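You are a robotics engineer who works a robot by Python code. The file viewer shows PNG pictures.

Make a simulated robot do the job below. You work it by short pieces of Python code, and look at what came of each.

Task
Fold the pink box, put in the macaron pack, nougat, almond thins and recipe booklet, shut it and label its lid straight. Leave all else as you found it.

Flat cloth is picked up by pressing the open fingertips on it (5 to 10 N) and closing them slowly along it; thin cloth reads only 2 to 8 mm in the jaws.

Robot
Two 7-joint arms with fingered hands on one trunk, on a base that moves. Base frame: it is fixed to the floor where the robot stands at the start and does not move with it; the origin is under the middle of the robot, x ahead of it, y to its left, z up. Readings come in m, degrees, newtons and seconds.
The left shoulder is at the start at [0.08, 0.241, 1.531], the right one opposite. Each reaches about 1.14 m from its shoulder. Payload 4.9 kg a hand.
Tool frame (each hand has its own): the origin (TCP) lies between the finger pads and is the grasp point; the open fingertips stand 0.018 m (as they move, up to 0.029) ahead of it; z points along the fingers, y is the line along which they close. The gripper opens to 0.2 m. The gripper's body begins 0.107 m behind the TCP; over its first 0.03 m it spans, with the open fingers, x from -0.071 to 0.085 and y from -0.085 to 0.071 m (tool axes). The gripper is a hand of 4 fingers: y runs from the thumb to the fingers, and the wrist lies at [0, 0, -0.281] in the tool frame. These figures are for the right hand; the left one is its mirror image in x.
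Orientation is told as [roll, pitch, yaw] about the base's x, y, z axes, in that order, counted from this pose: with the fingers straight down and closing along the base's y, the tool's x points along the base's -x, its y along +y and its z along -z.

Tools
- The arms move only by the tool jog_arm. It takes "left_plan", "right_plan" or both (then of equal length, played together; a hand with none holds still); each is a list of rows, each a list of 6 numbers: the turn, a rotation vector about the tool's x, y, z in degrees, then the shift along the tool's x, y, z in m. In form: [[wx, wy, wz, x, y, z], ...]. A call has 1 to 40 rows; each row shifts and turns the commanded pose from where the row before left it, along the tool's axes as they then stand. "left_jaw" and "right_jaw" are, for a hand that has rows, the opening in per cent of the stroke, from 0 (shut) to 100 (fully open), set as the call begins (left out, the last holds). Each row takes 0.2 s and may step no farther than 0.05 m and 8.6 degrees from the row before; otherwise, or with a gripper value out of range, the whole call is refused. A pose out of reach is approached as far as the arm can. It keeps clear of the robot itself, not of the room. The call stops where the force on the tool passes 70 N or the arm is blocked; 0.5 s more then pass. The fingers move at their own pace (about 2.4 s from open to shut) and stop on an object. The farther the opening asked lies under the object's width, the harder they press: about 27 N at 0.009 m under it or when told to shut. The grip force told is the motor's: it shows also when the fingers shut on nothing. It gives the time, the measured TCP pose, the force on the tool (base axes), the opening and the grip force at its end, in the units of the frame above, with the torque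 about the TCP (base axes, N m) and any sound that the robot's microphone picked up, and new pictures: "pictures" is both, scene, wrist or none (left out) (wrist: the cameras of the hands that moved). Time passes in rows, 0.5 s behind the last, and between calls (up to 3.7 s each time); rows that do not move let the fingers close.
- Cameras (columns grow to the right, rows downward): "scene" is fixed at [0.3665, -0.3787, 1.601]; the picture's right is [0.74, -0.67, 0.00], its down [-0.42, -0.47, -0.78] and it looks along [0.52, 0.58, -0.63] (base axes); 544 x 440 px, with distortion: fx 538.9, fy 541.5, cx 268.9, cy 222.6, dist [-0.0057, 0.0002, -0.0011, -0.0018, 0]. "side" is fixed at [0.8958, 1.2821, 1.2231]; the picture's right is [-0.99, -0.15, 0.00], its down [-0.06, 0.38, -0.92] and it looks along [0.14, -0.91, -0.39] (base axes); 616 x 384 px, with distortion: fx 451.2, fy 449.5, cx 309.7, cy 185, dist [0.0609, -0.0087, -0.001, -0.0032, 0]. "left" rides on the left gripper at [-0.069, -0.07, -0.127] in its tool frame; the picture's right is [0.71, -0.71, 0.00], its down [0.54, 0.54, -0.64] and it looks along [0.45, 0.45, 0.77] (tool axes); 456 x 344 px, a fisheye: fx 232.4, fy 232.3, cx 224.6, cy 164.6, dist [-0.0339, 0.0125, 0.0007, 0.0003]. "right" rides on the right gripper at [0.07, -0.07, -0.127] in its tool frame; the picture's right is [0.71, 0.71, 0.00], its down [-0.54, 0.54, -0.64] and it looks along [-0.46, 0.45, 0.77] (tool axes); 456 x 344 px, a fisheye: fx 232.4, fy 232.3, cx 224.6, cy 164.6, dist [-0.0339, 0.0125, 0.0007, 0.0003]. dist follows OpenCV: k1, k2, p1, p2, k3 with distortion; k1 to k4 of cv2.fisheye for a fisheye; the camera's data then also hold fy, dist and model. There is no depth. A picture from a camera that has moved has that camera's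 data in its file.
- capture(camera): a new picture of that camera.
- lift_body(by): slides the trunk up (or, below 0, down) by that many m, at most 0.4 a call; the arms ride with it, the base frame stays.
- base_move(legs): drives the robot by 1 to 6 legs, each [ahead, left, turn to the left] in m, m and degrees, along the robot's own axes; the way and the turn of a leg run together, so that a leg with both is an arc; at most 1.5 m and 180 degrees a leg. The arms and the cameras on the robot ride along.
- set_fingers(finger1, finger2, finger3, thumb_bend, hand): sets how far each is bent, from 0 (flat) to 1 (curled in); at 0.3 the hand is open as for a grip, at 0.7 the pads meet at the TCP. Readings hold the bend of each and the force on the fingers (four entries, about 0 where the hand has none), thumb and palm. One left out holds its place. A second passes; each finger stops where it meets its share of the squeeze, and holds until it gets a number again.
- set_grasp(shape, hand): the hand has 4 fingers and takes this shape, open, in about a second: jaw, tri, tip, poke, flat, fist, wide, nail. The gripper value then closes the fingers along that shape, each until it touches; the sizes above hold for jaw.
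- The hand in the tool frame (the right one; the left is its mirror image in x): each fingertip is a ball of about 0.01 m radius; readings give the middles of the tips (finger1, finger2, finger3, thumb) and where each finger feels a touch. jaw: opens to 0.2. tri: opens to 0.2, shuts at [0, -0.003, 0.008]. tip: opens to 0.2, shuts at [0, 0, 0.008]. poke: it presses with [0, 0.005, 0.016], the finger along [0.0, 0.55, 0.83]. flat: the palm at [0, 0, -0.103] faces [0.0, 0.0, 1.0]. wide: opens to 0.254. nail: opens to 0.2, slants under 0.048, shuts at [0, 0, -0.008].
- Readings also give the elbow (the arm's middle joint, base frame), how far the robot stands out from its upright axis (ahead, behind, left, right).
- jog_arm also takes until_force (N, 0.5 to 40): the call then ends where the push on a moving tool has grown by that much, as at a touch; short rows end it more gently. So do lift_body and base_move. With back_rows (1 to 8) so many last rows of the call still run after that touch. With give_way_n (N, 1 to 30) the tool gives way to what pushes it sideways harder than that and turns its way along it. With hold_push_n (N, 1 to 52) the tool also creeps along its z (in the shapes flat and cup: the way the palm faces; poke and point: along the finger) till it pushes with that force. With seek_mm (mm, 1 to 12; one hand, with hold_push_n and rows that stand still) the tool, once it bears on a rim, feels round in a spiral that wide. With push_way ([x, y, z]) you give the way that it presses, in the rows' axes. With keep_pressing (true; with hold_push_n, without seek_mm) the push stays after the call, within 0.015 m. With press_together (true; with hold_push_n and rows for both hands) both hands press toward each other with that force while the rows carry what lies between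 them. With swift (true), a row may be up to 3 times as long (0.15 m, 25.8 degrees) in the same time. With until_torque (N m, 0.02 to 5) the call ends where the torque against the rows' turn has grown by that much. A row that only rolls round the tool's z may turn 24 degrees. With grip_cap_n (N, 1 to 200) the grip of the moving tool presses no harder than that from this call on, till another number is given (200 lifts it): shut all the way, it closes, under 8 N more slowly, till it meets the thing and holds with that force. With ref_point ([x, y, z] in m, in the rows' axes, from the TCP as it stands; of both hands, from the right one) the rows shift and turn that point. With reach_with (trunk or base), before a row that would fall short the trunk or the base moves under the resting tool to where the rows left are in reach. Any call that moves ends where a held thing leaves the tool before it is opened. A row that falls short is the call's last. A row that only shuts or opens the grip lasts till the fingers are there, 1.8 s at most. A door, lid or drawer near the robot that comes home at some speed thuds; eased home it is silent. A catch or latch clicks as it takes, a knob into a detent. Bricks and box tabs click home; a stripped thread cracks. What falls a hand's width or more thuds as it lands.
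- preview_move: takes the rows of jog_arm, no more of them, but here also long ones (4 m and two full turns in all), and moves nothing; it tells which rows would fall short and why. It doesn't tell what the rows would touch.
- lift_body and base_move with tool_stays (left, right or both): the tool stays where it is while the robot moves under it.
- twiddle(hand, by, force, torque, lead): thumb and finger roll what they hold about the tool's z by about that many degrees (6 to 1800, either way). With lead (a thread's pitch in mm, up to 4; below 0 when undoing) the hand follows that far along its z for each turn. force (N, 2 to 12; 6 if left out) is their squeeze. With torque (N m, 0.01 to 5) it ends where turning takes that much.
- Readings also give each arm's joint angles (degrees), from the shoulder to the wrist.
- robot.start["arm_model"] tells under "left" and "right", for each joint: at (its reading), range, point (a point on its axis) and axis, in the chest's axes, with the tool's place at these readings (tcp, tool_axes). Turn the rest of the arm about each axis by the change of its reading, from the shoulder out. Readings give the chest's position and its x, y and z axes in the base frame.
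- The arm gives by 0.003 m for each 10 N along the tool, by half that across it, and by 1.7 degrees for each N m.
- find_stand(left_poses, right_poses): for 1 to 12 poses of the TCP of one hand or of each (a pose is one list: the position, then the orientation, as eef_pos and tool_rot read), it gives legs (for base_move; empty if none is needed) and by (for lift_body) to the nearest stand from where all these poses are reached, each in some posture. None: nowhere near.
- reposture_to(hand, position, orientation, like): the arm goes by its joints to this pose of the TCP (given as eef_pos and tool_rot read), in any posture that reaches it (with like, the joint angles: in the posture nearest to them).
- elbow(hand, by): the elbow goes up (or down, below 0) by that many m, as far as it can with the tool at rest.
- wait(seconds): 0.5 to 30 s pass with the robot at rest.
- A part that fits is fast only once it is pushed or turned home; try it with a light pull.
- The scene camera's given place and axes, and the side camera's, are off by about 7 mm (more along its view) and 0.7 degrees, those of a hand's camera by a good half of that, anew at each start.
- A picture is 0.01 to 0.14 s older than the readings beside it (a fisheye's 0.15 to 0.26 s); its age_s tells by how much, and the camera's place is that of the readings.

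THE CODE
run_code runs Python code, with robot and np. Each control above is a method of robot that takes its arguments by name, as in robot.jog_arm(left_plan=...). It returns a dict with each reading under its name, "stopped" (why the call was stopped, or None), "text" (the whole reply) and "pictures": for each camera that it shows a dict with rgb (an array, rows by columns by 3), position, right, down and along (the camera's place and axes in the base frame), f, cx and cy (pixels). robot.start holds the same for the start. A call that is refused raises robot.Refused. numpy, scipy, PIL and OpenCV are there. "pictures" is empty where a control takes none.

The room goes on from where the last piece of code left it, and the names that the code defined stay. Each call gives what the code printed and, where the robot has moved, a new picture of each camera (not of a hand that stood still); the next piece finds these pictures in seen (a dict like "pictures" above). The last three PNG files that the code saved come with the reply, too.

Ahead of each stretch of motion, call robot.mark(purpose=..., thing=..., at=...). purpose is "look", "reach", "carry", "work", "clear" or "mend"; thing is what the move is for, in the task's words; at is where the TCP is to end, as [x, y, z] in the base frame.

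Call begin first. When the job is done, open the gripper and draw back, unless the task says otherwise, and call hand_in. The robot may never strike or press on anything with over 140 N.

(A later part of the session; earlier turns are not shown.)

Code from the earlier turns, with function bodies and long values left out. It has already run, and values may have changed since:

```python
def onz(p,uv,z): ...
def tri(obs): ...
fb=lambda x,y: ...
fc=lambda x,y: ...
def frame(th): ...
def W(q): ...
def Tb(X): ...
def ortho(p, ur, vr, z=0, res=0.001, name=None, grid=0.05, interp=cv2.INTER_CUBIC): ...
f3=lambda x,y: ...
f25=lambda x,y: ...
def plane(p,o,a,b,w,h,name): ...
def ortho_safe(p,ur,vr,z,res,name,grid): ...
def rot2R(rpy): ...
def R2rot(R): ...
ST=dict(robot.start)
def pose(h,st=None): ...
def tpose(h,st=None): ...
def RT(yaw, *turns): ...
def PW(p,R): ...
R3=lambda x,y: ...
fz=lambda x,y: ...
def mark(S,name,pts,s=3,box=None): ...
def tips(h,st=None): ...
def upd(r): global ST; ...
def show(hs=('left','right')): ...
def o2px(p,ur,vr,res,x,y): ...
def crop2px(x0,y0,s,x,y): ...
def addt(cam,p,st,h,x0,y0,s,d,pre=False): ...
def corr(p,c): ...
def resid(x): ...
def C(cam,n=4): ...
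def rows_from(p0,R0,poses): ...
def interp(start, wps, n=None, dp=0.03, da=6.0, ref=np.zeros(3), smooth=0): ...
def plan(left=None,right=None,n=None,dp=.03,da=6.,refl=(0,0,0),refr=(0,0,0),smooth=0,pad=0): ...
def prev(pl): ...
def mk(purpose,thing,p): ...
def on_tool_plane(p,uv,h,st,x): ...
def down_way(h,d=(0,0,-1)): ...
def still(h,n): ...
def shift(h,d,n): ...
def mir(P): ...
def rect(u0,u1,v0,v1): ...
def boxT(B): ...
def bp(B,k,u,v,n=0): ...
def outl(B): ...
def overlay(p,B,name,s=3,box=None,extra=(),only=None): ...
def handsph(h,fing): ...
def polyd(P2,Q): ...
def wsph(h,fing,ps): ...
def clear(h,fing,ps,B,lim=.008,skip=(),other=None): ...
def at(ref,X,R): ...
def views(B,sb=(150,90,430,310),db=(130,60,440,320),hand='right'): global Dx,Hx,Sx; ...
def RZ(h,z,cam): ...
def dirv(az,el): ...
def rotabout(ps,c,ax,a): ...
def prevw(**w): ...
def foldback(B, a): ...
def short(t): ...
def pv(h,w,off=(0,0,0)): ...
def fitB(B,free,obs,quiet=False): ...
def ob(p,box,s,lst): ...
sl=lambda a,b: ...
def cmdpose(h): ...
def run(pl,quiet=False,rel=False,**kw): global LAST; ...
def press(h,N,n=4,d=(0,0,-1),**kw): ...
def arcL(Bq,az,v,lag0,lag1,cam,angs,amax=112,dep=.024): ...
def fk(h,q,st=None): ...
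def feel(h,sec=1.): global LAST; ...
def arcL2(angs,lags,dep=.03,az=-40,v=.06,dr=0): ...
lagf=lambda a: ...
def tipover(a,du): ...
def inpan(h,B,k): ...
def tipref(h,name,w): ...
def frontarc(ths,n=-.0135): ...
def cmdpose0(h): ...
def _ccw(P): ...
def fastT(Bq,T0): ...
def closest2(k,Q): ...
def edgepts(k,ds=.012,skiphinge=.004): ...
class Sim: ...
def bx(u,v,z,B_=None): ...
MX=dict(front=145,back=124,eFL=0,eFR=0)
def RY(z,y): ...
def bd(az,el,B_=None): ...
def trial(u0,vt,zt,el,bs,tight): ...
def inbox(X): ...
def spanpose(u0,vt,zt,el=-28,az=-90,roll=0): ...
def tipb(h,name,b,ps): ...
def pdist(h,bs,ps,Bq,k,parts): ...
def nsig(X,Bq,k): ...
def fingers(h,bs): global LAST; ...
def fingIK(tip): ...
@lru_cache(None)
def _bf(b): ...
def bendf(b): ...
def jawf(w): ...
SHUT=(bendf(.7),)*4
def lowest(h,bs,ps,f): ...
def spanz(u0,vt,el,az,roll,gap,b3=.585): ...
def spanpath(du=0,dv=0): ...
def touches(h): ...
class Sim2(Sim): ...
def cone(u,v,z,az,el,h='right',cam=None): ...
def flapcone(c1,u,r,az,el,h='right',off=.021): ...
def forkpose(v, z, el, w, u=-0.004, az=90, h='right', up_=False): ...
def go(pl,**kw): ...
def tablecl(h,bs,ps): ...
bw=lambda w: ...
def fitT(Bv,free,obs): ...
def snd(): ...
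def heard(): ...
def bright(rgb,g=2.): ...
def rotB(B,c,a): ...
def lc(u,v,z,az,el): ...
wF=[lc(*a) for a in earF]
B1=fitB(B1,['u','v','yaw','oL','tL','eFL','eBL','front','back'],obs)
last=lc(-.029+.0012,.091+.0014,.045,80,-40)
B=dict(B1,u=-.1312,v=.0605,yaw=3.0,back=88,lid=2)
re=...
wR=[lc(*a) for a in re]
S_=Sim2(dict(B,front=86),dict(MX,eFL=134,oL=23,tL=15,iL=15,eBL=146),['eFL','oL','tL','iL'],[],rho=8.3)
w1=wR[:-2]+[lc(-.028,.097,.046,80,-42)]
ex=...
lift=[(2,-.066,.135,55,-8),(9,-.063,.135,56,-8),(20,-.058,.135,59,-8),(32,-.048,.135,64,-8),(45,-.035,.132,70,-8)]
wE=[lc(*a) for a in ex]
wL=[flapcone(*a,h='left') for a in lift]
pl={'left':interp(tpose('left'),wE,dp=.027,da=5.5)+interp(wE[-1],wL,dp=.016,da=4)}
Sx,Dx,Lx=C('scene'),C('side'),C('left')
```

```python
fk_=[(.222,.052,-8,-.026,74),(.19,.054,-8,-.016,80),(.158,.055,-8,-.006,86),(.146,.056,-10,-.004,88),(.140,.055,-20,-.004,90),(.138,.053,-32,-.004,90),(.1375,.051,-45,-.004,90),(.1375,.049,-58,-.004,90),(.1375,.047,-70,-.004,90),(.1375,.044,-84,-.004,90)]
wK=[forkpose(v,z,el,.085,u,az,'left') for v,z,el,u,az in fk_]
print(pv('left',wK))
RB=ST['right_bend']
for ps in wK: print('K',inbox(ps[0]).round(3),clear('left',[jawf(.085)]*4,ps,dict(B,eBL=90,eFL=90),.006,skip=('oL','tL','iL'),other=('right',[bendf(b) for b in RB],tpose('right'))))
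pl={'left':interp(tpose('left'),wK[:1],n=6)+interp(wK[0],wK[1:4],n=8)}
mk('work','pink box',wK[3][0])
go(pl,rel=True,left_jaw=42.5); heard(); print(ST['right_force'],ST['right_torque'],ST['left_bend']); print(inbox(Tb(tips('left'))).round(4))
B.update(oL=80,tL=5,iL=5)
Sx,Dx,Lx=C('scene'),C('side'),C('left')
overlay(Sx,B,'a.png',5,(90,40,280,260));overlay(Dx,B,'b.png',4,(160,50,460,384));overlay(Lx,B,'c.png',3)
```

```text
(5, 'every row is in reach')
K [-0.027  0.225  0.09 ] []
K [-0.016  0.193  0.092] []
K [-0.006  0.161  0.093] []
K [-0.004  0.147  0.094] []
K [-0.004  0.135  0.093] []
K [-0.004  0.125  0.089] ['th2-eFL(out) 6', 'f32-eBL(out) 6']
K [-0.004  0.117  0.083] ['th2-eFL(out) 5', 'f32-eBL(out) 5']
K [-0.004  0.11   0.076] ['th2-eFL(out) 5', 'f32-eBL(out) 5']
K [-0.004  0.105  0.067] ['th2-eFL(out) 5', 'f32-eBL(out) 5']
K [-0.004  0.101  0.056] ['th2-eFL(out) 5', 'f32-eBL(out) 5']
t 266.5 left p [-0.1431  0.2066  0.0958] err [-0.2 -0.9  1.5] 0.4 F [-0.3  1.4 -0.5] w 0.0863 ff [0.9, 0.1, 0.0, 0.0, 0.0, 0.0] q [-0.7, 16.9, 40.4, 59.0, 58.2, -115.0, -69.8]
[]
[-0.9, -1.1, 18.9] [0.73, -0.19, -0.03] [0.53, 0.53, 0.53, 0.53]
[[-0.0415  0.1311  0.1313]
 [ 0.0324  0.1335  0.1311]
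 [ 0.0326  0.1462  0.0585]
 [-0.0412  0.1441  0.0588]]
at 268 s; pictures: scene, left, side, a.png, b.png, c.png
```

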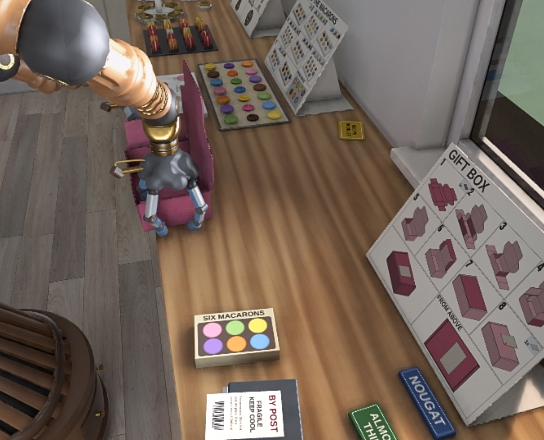

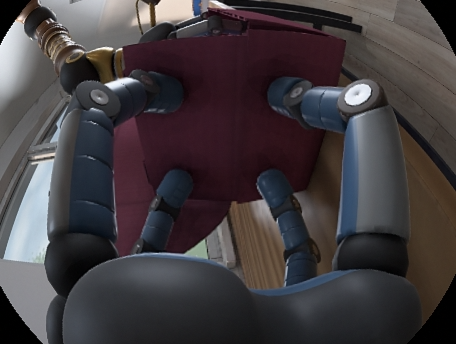

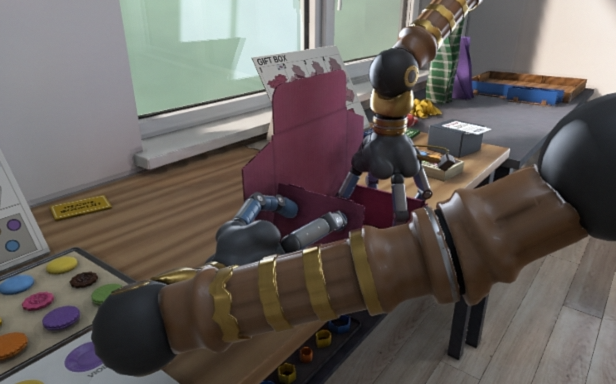

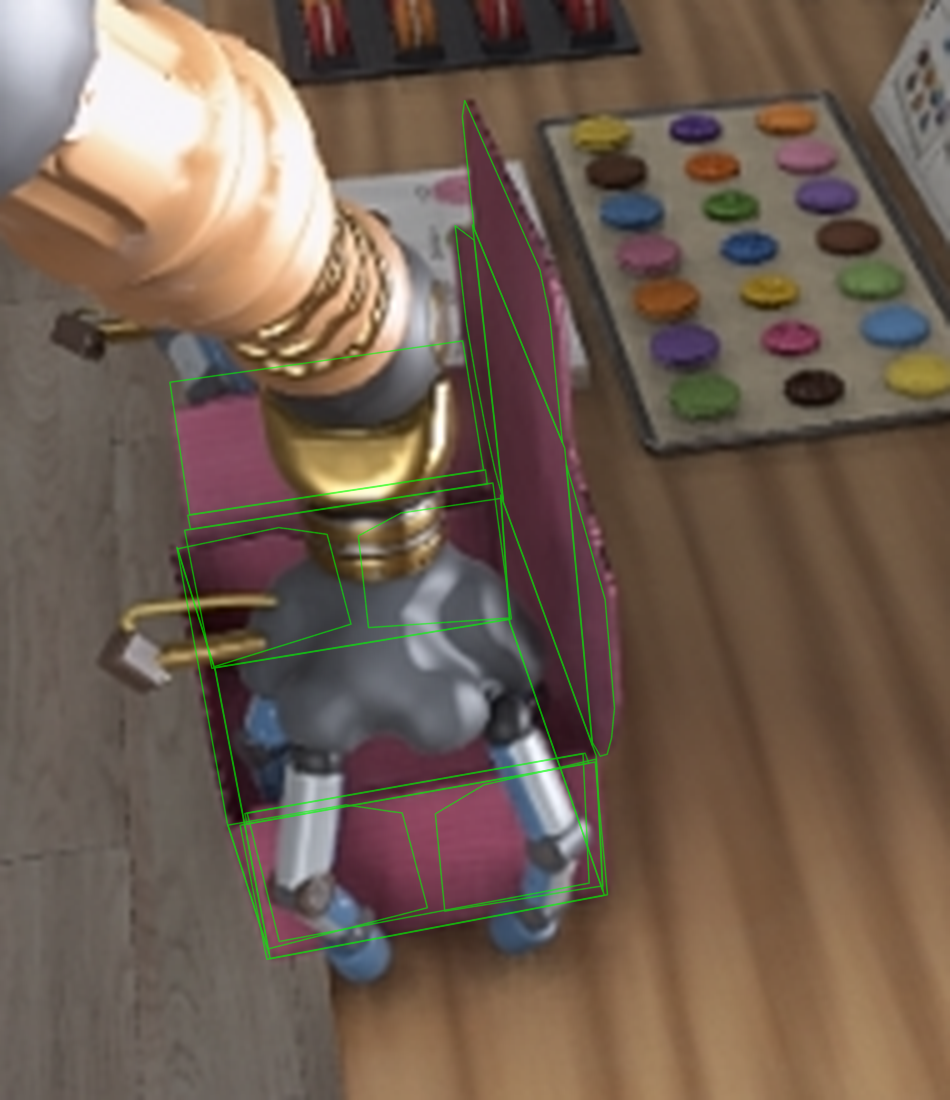

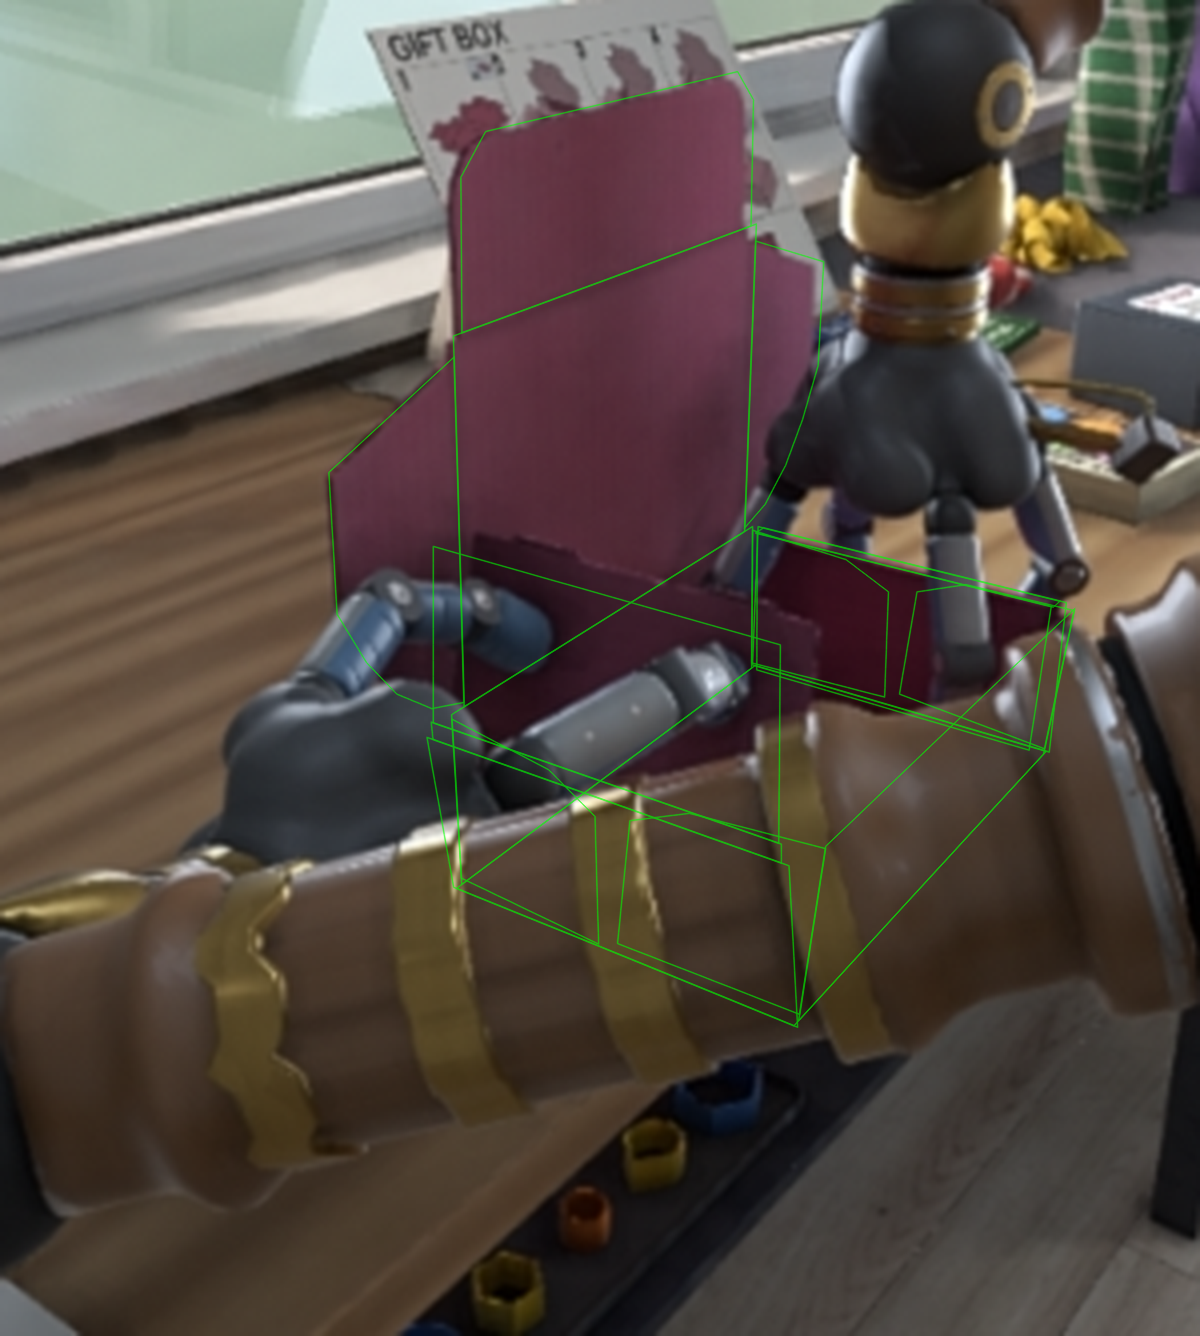

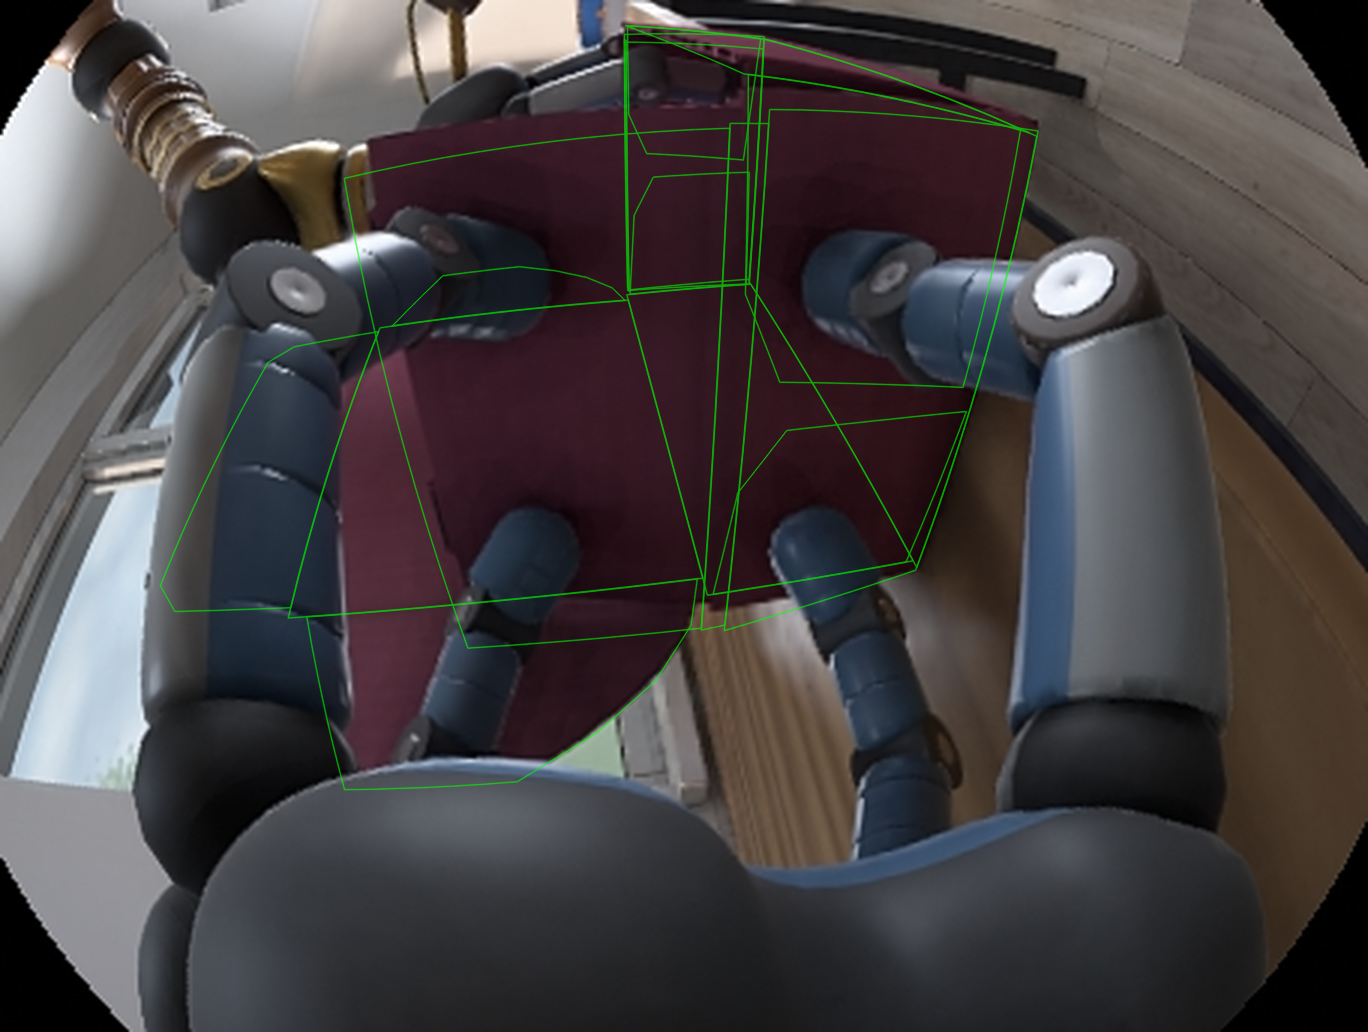

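```python
mk('work','pink box',wK[-1][0])
go(plan(left=wK[4:],dp=.012,da=4.5),rel=True); heard(); print(ST['right_force'],ST['right_torque'],ST['left_bend']); print(inbox(Tb(tips('left'))).round(4))
B.update(oL=90,tL=65,iL=65,eFL=90,eBL=90)
Sx,Dx,Lx=C('scene'),C('side'),C('left')
overlay(Sx,B,'a.png',5,(90,40,280,260));overlay(Dx,B,'b.png',4,(160,50,460,384));overlay(Lx,B,'c.png',3)
```

```text
t 271.7 left p [-0.1418  0.1611  0.0552] err [-1.4 -0.1 -0.7] 0.3 F [-1.1 -0.4  2.3] w 0.0853 ff [2.1, 0.0, 0.0, 0.1, 0.1, 0.1] q [-22.5, 6.6, 18.0, 96.0, 4.1, -101.3, -36.6]
[]
[-0.5, -0.8, 17.8] [0.73, -0.32, -0.05] [0.53, 0.53, 0.53, 0.53]
[[-0.0442  0.0639  0.0501]
 [ 0.0309  0.0631  0.0514]
 [ 0.0316  0.1364  0.0436]
 [-0.0423  0.1363  0.0437]]
at 273 s; pictures: scene, left, side, a.png, b.png, c.png
```

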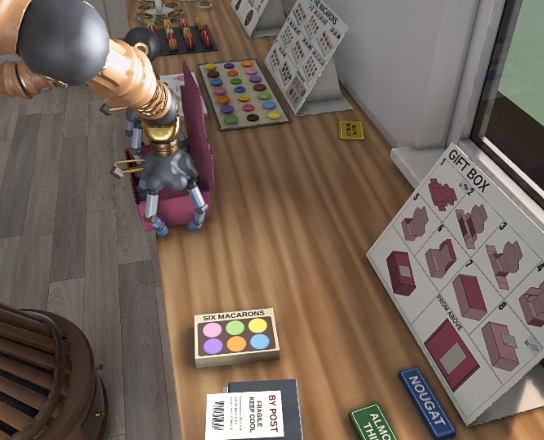

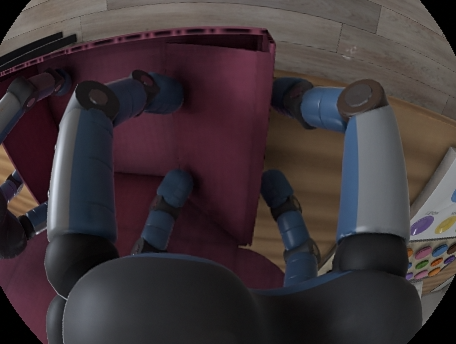

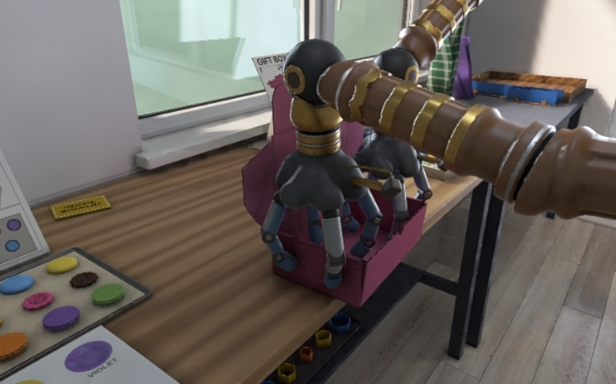

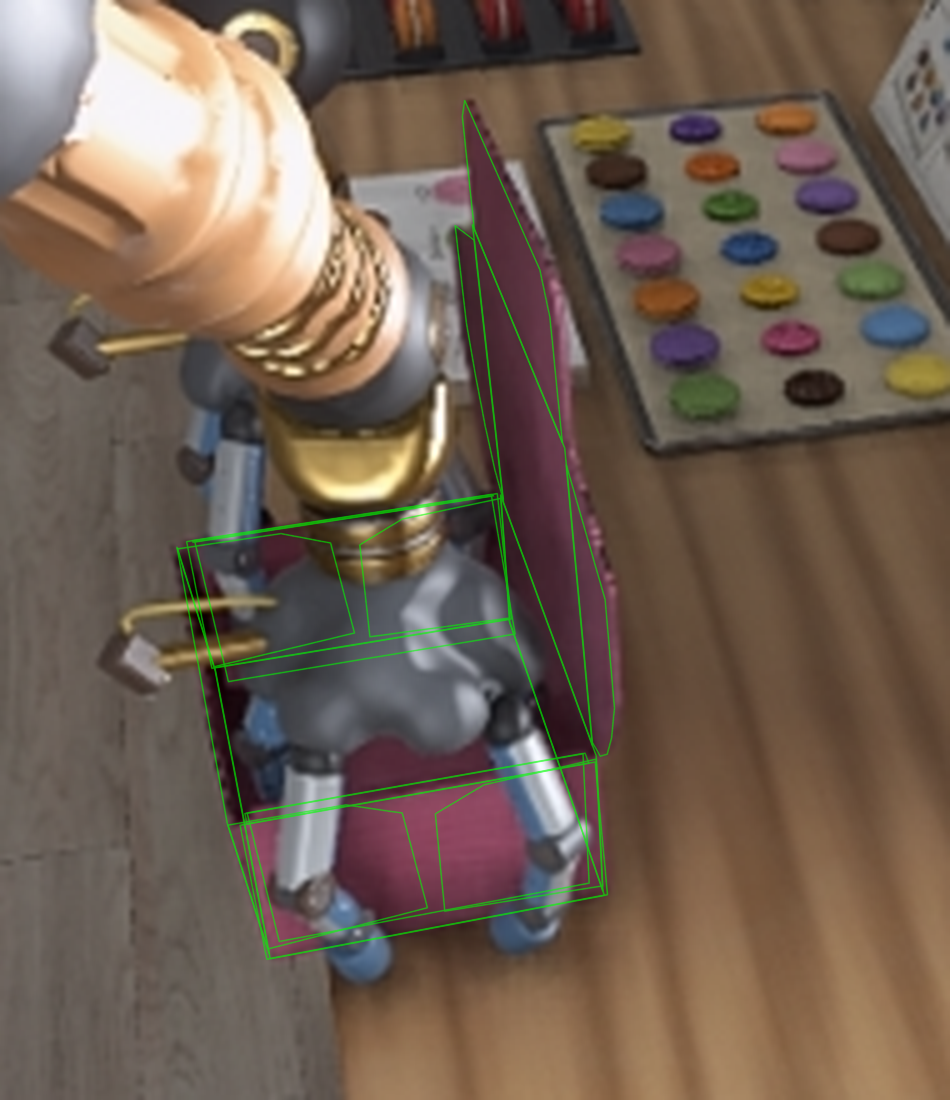

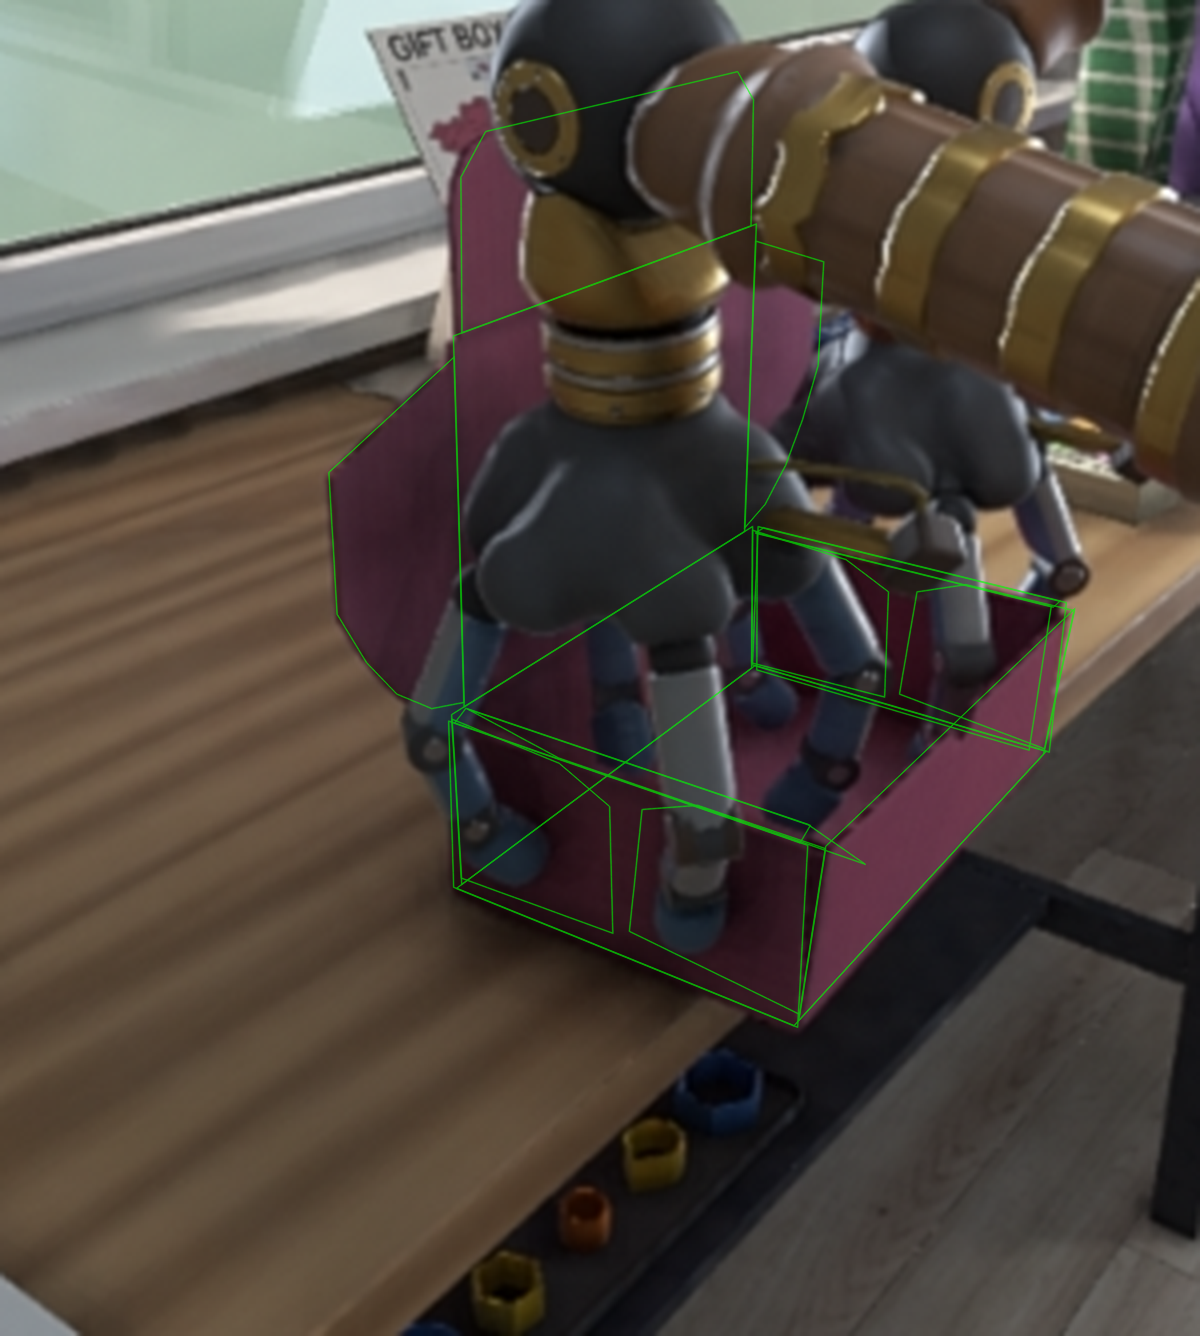

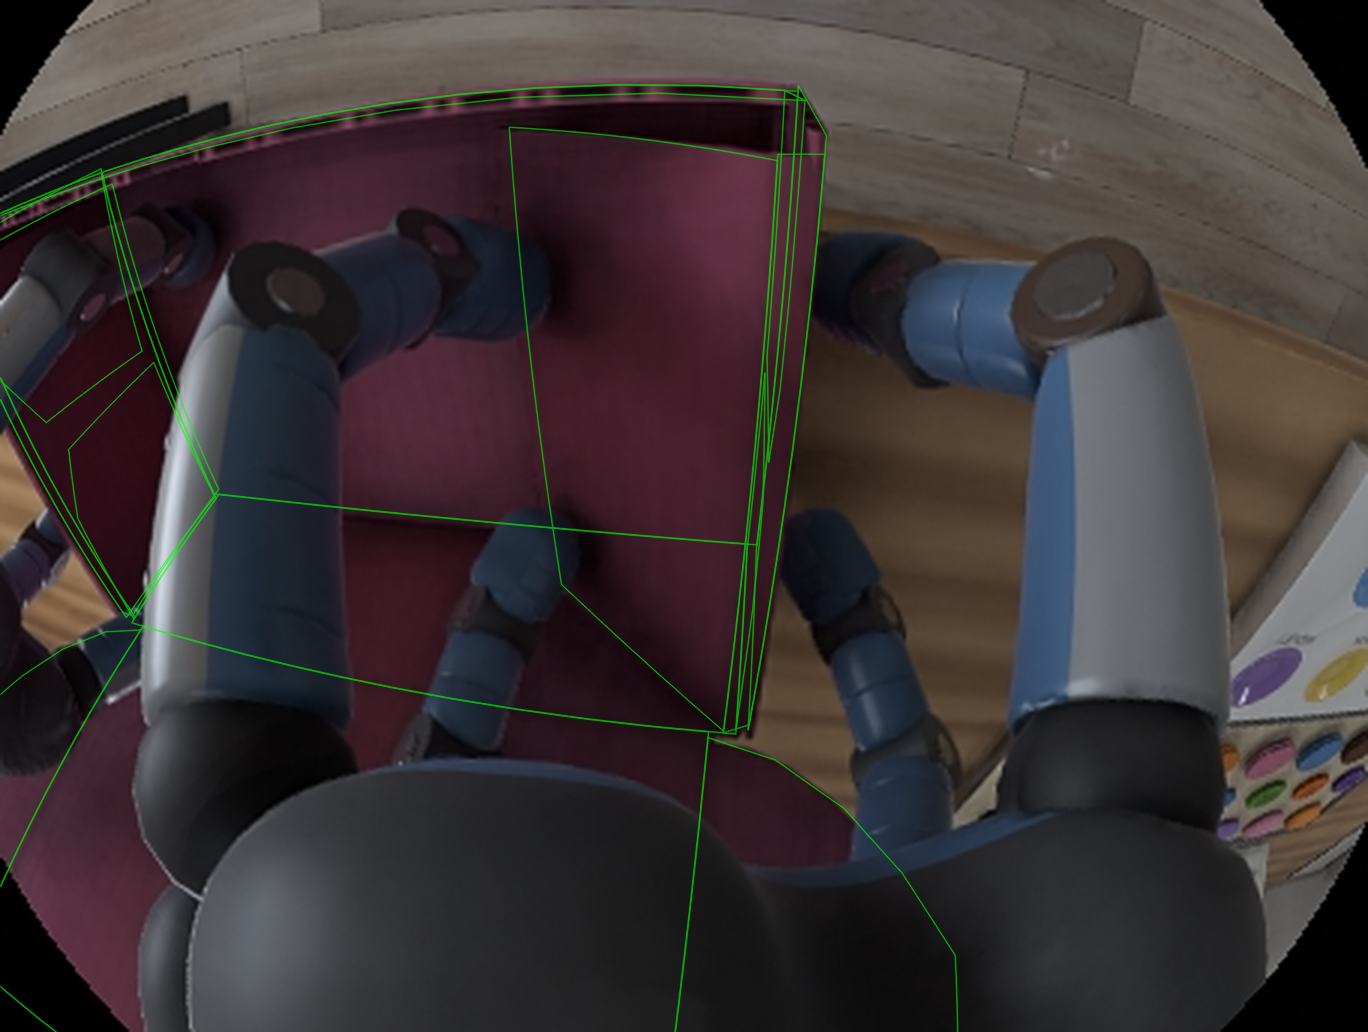

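```python
tg=forkpose(.1206+.0286,.0365,-88,.06,-.002,90,'left')
mid=forkpose(.143,.037,-86,.075,-.003,90,'left')
go({'left':interp(tpose('left'),[mid,tg],n=6)},rel=True,left_jaw=30); heard(); print(ST['right_force'],ST['left_bend']); print(inbox(Tb(tips('left'))).round(4))
B.update(tL=78,iL=86)
Sx,Dx,Lx=C('scene'),C('side'),C('left')
overlay(Dx,B,'b.png',4,(160,50,460,384));overlay(Lx,B,'c.png',3)
```

```text
>> ['stopped in row 5 (left hand): the held thing left the tool; the commanded pose is now the measured one']
t 276.4 left p [-0.1395  0.1686  0.0502] err [  0.1 -12.5   4.7] 1.9 F [-0.3 -1.   1.7] w 0.0752 ff [1.6, 0.4, 0.0, 0.1, 0.0, 0.1] q [-22.3, 6.7, 17.6, 95.1, 1.9, -100.8, -37.2]
[]
[-0.3, 1.3, 18.1] [0.57, 0.57, 0.58, 0.55]
[[-0.0326  0.0757  0.0458]
 [ 0.0279  0.0763  0.0462]
 [ 0.0275  0.1374  0.0422]
 [-0.0338  0.14    0.0428]]
at 278 s; pictures: scene, left, side, b.png, c.png
```

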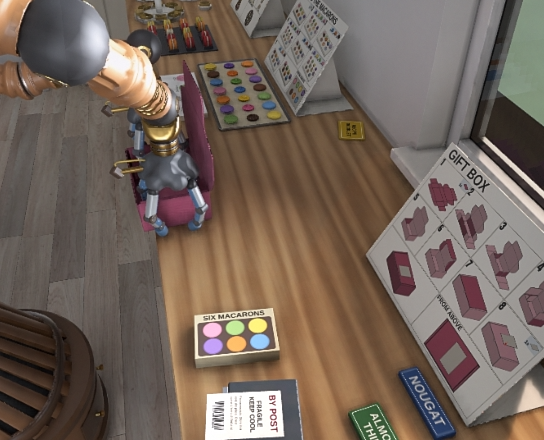

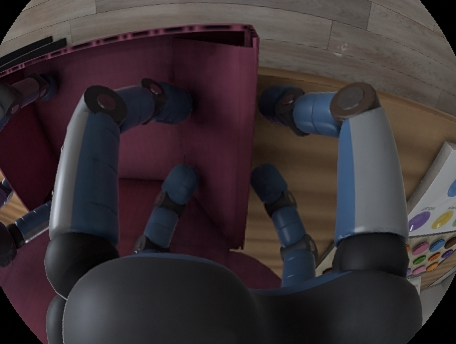

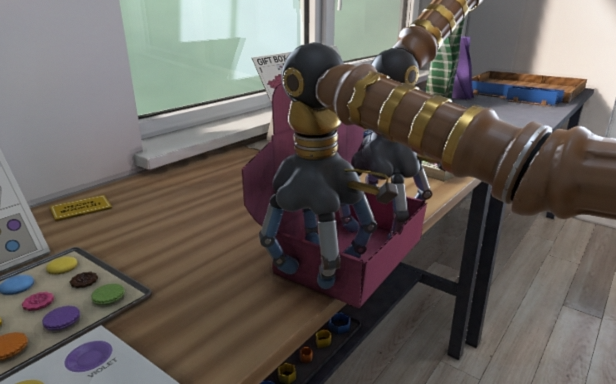

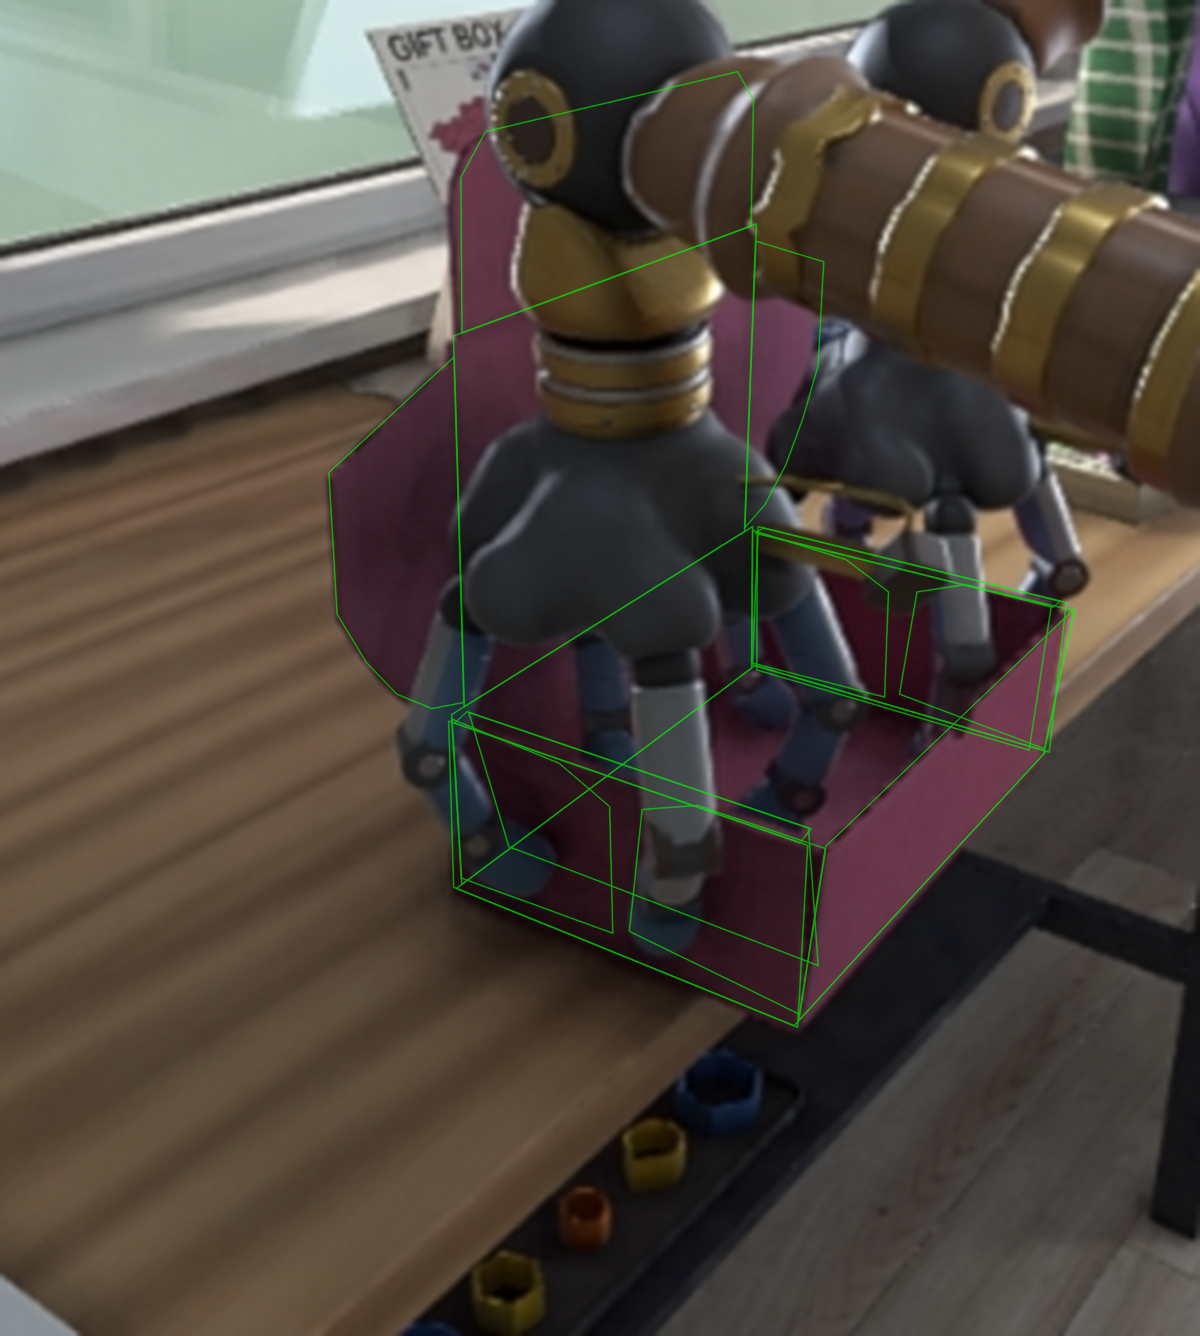

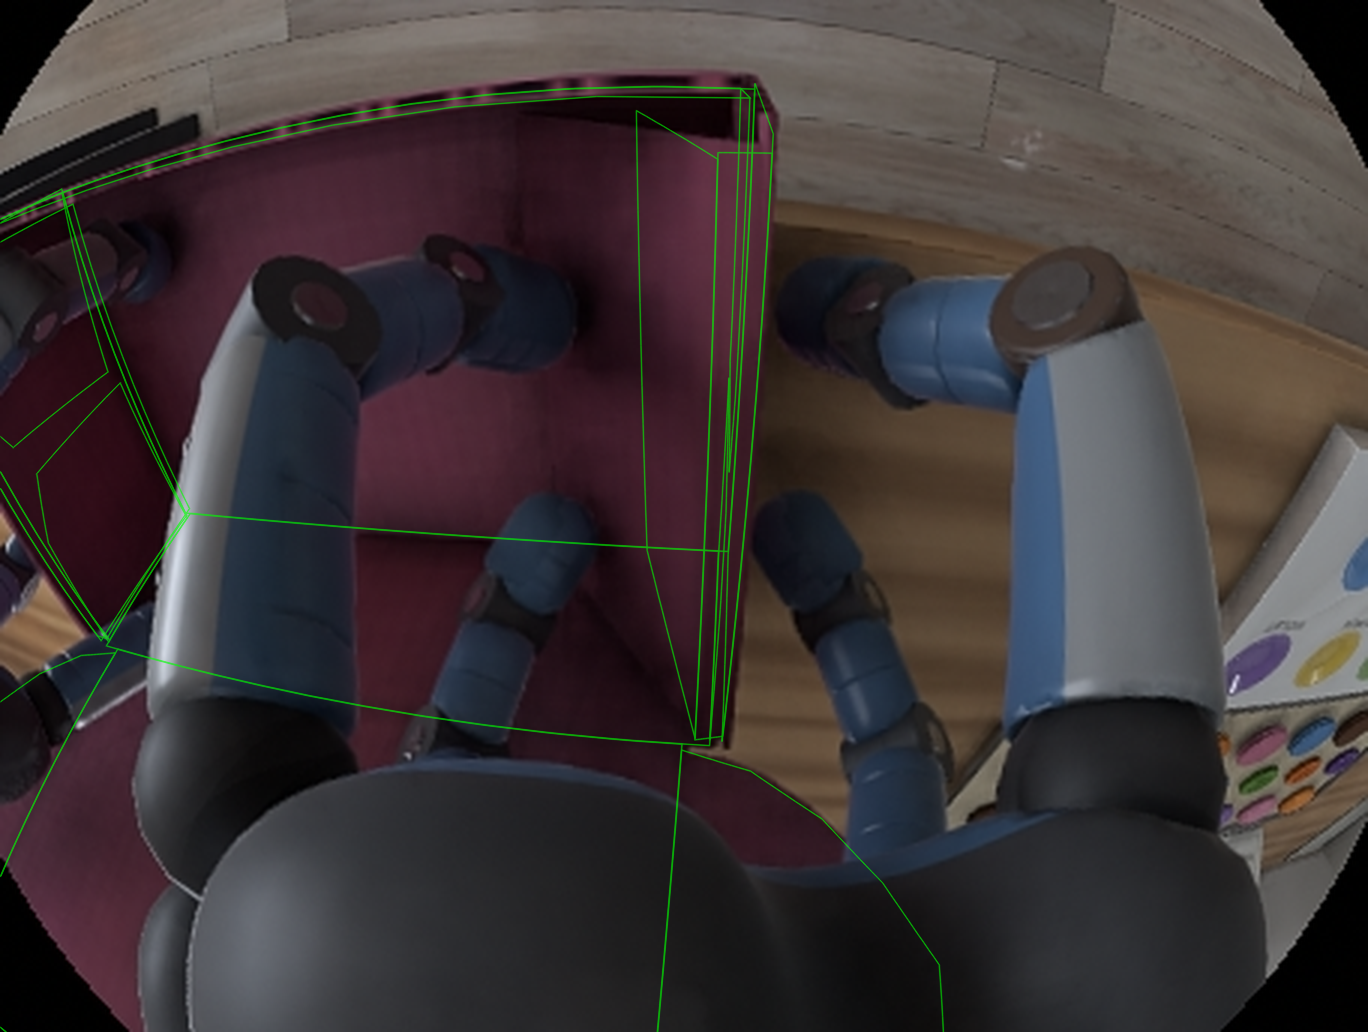

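```python
tg=forkpose(.1206+.0286,.0365,-88,.06,-.001,90,'left')
go({'left':interp(tpose('left'),[tg],n=4)},rel=True); heard(); print(ST['right_force'],ST['left_bend']); print(inbox(Tb(tips('left'))).round(4))
Sx,Dx,Lx=C('scene'),C('side'),C('left')
overlay(Lx,B,'c.png',3)
```

```text
t 280.9 left p [-0.1374  0.1814  0.0452] err [ 1.1  0.3 -0.3] 0.4 F [-0.8 -2.7  0.6] w 0.0751 ff [1.6, 0.9, 0.0, 0.1, 0.1, 0.1] q [-21.7, 7.0, 17.6, 94.1, 0.1, -100.5, -38.2]
[]
[0.0, 0.2, 16.9] [0.57, 0.57, 0.58, 0.55]
[[-0.0316  0.0892  0.0395]
 [ 0.0303  0.0896  0.0408]
 [ 0.0302  0.1504  0.038 ]
 [-0.031   0.153   0.039 ]]
at 282 s; pictures: scene, left, side, c.png
```

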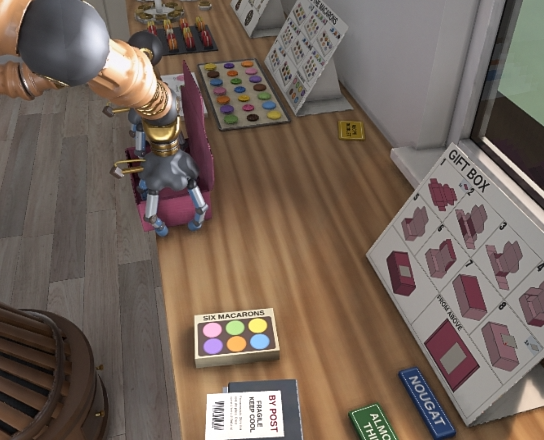

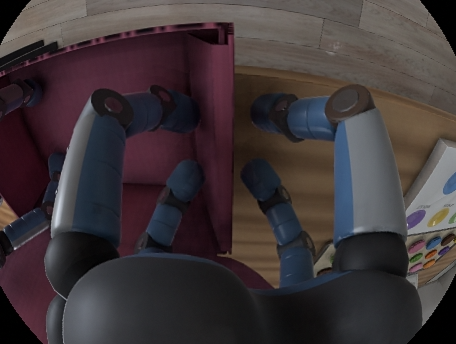

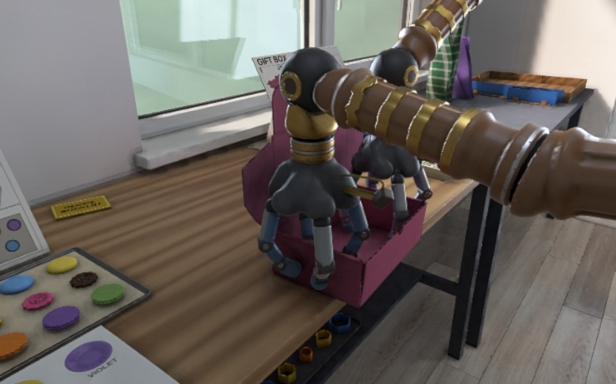

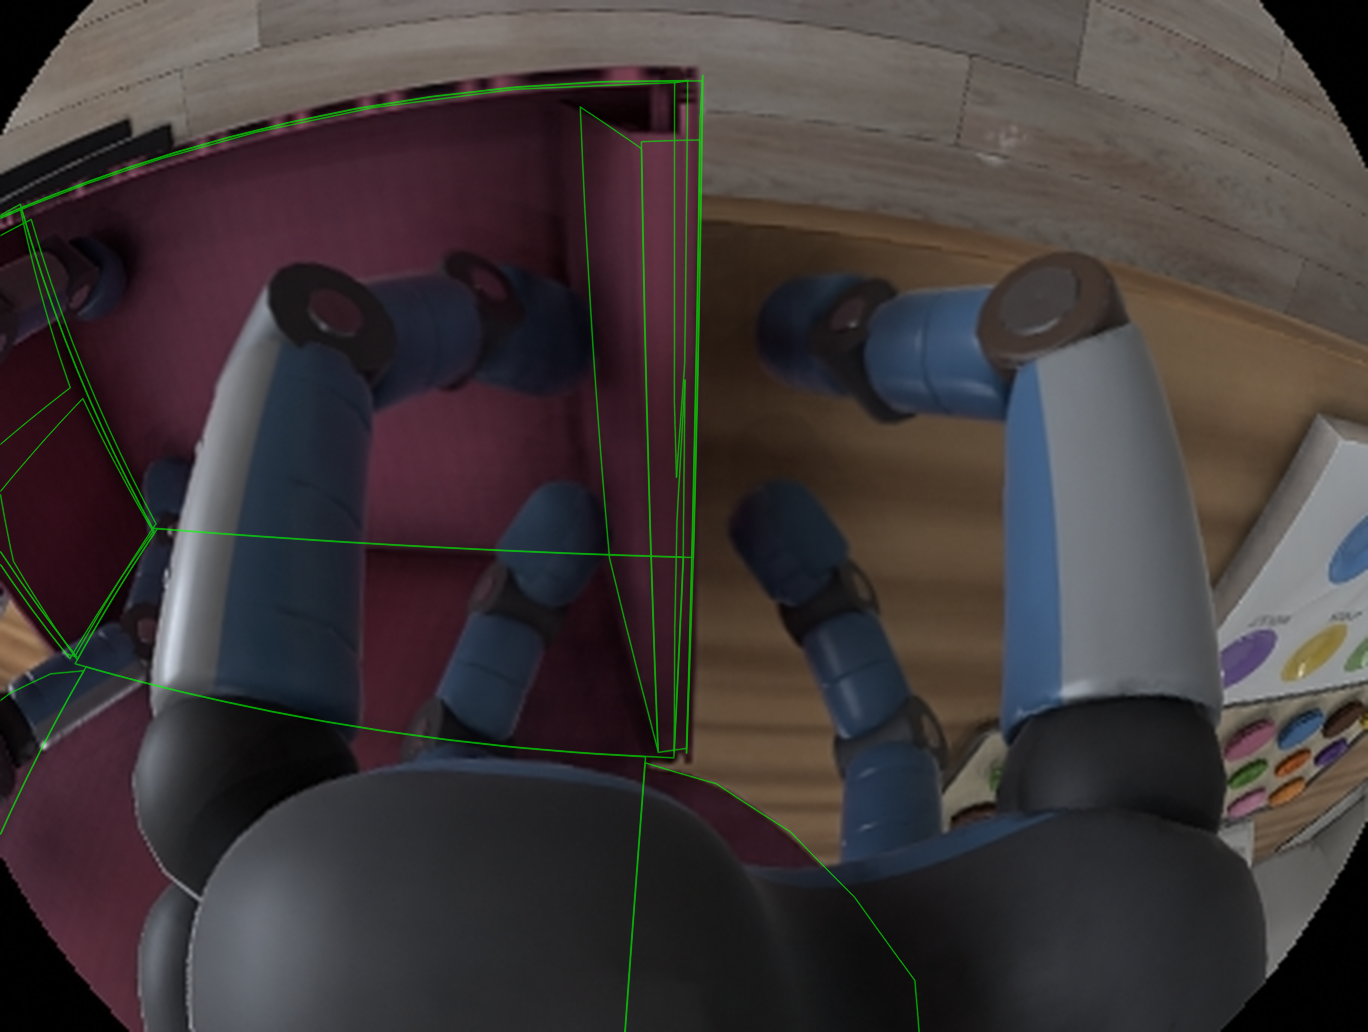

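```python
go(shift('left',[0,0,.003],8),rel=True,left_jaw=0); heard(); print(ST['right_force'],ST['left_bend']); print(inbox(Tb(tips('left'))).round(4))
Sx,Dx,Lx=C('scene'),C('side'),C('left')
B.update(tL=90,iL=90); overlay(Lx,B,'c.png',3)
```

```text
t 286.7 left p [-0.1385  0.1803  0.0462] err [-1.1 -1.2 -2. ] 0.3 F [ 0.9 -7.5 -3.1] w 0.0617 ff [7.1, 6.1, 5.2, 0.1, 1.1, 0.0] q [-21.7, 7.0, 17.5, 94.4, 0.3, -100.8, -38.0]
[]
[2.3, 3.6, 19.6] [0.68, 0.68, 0.69, 0.59]
[[-0.0146  0.1001  0.0476]
 [ 0.0123  0.1007  0.0476]
 [ 0.0122  0.138   0.0464]
 [-0.0188  0.1375  0.0454]]
at 288 s; pictures: scene, left, side, c.png
```

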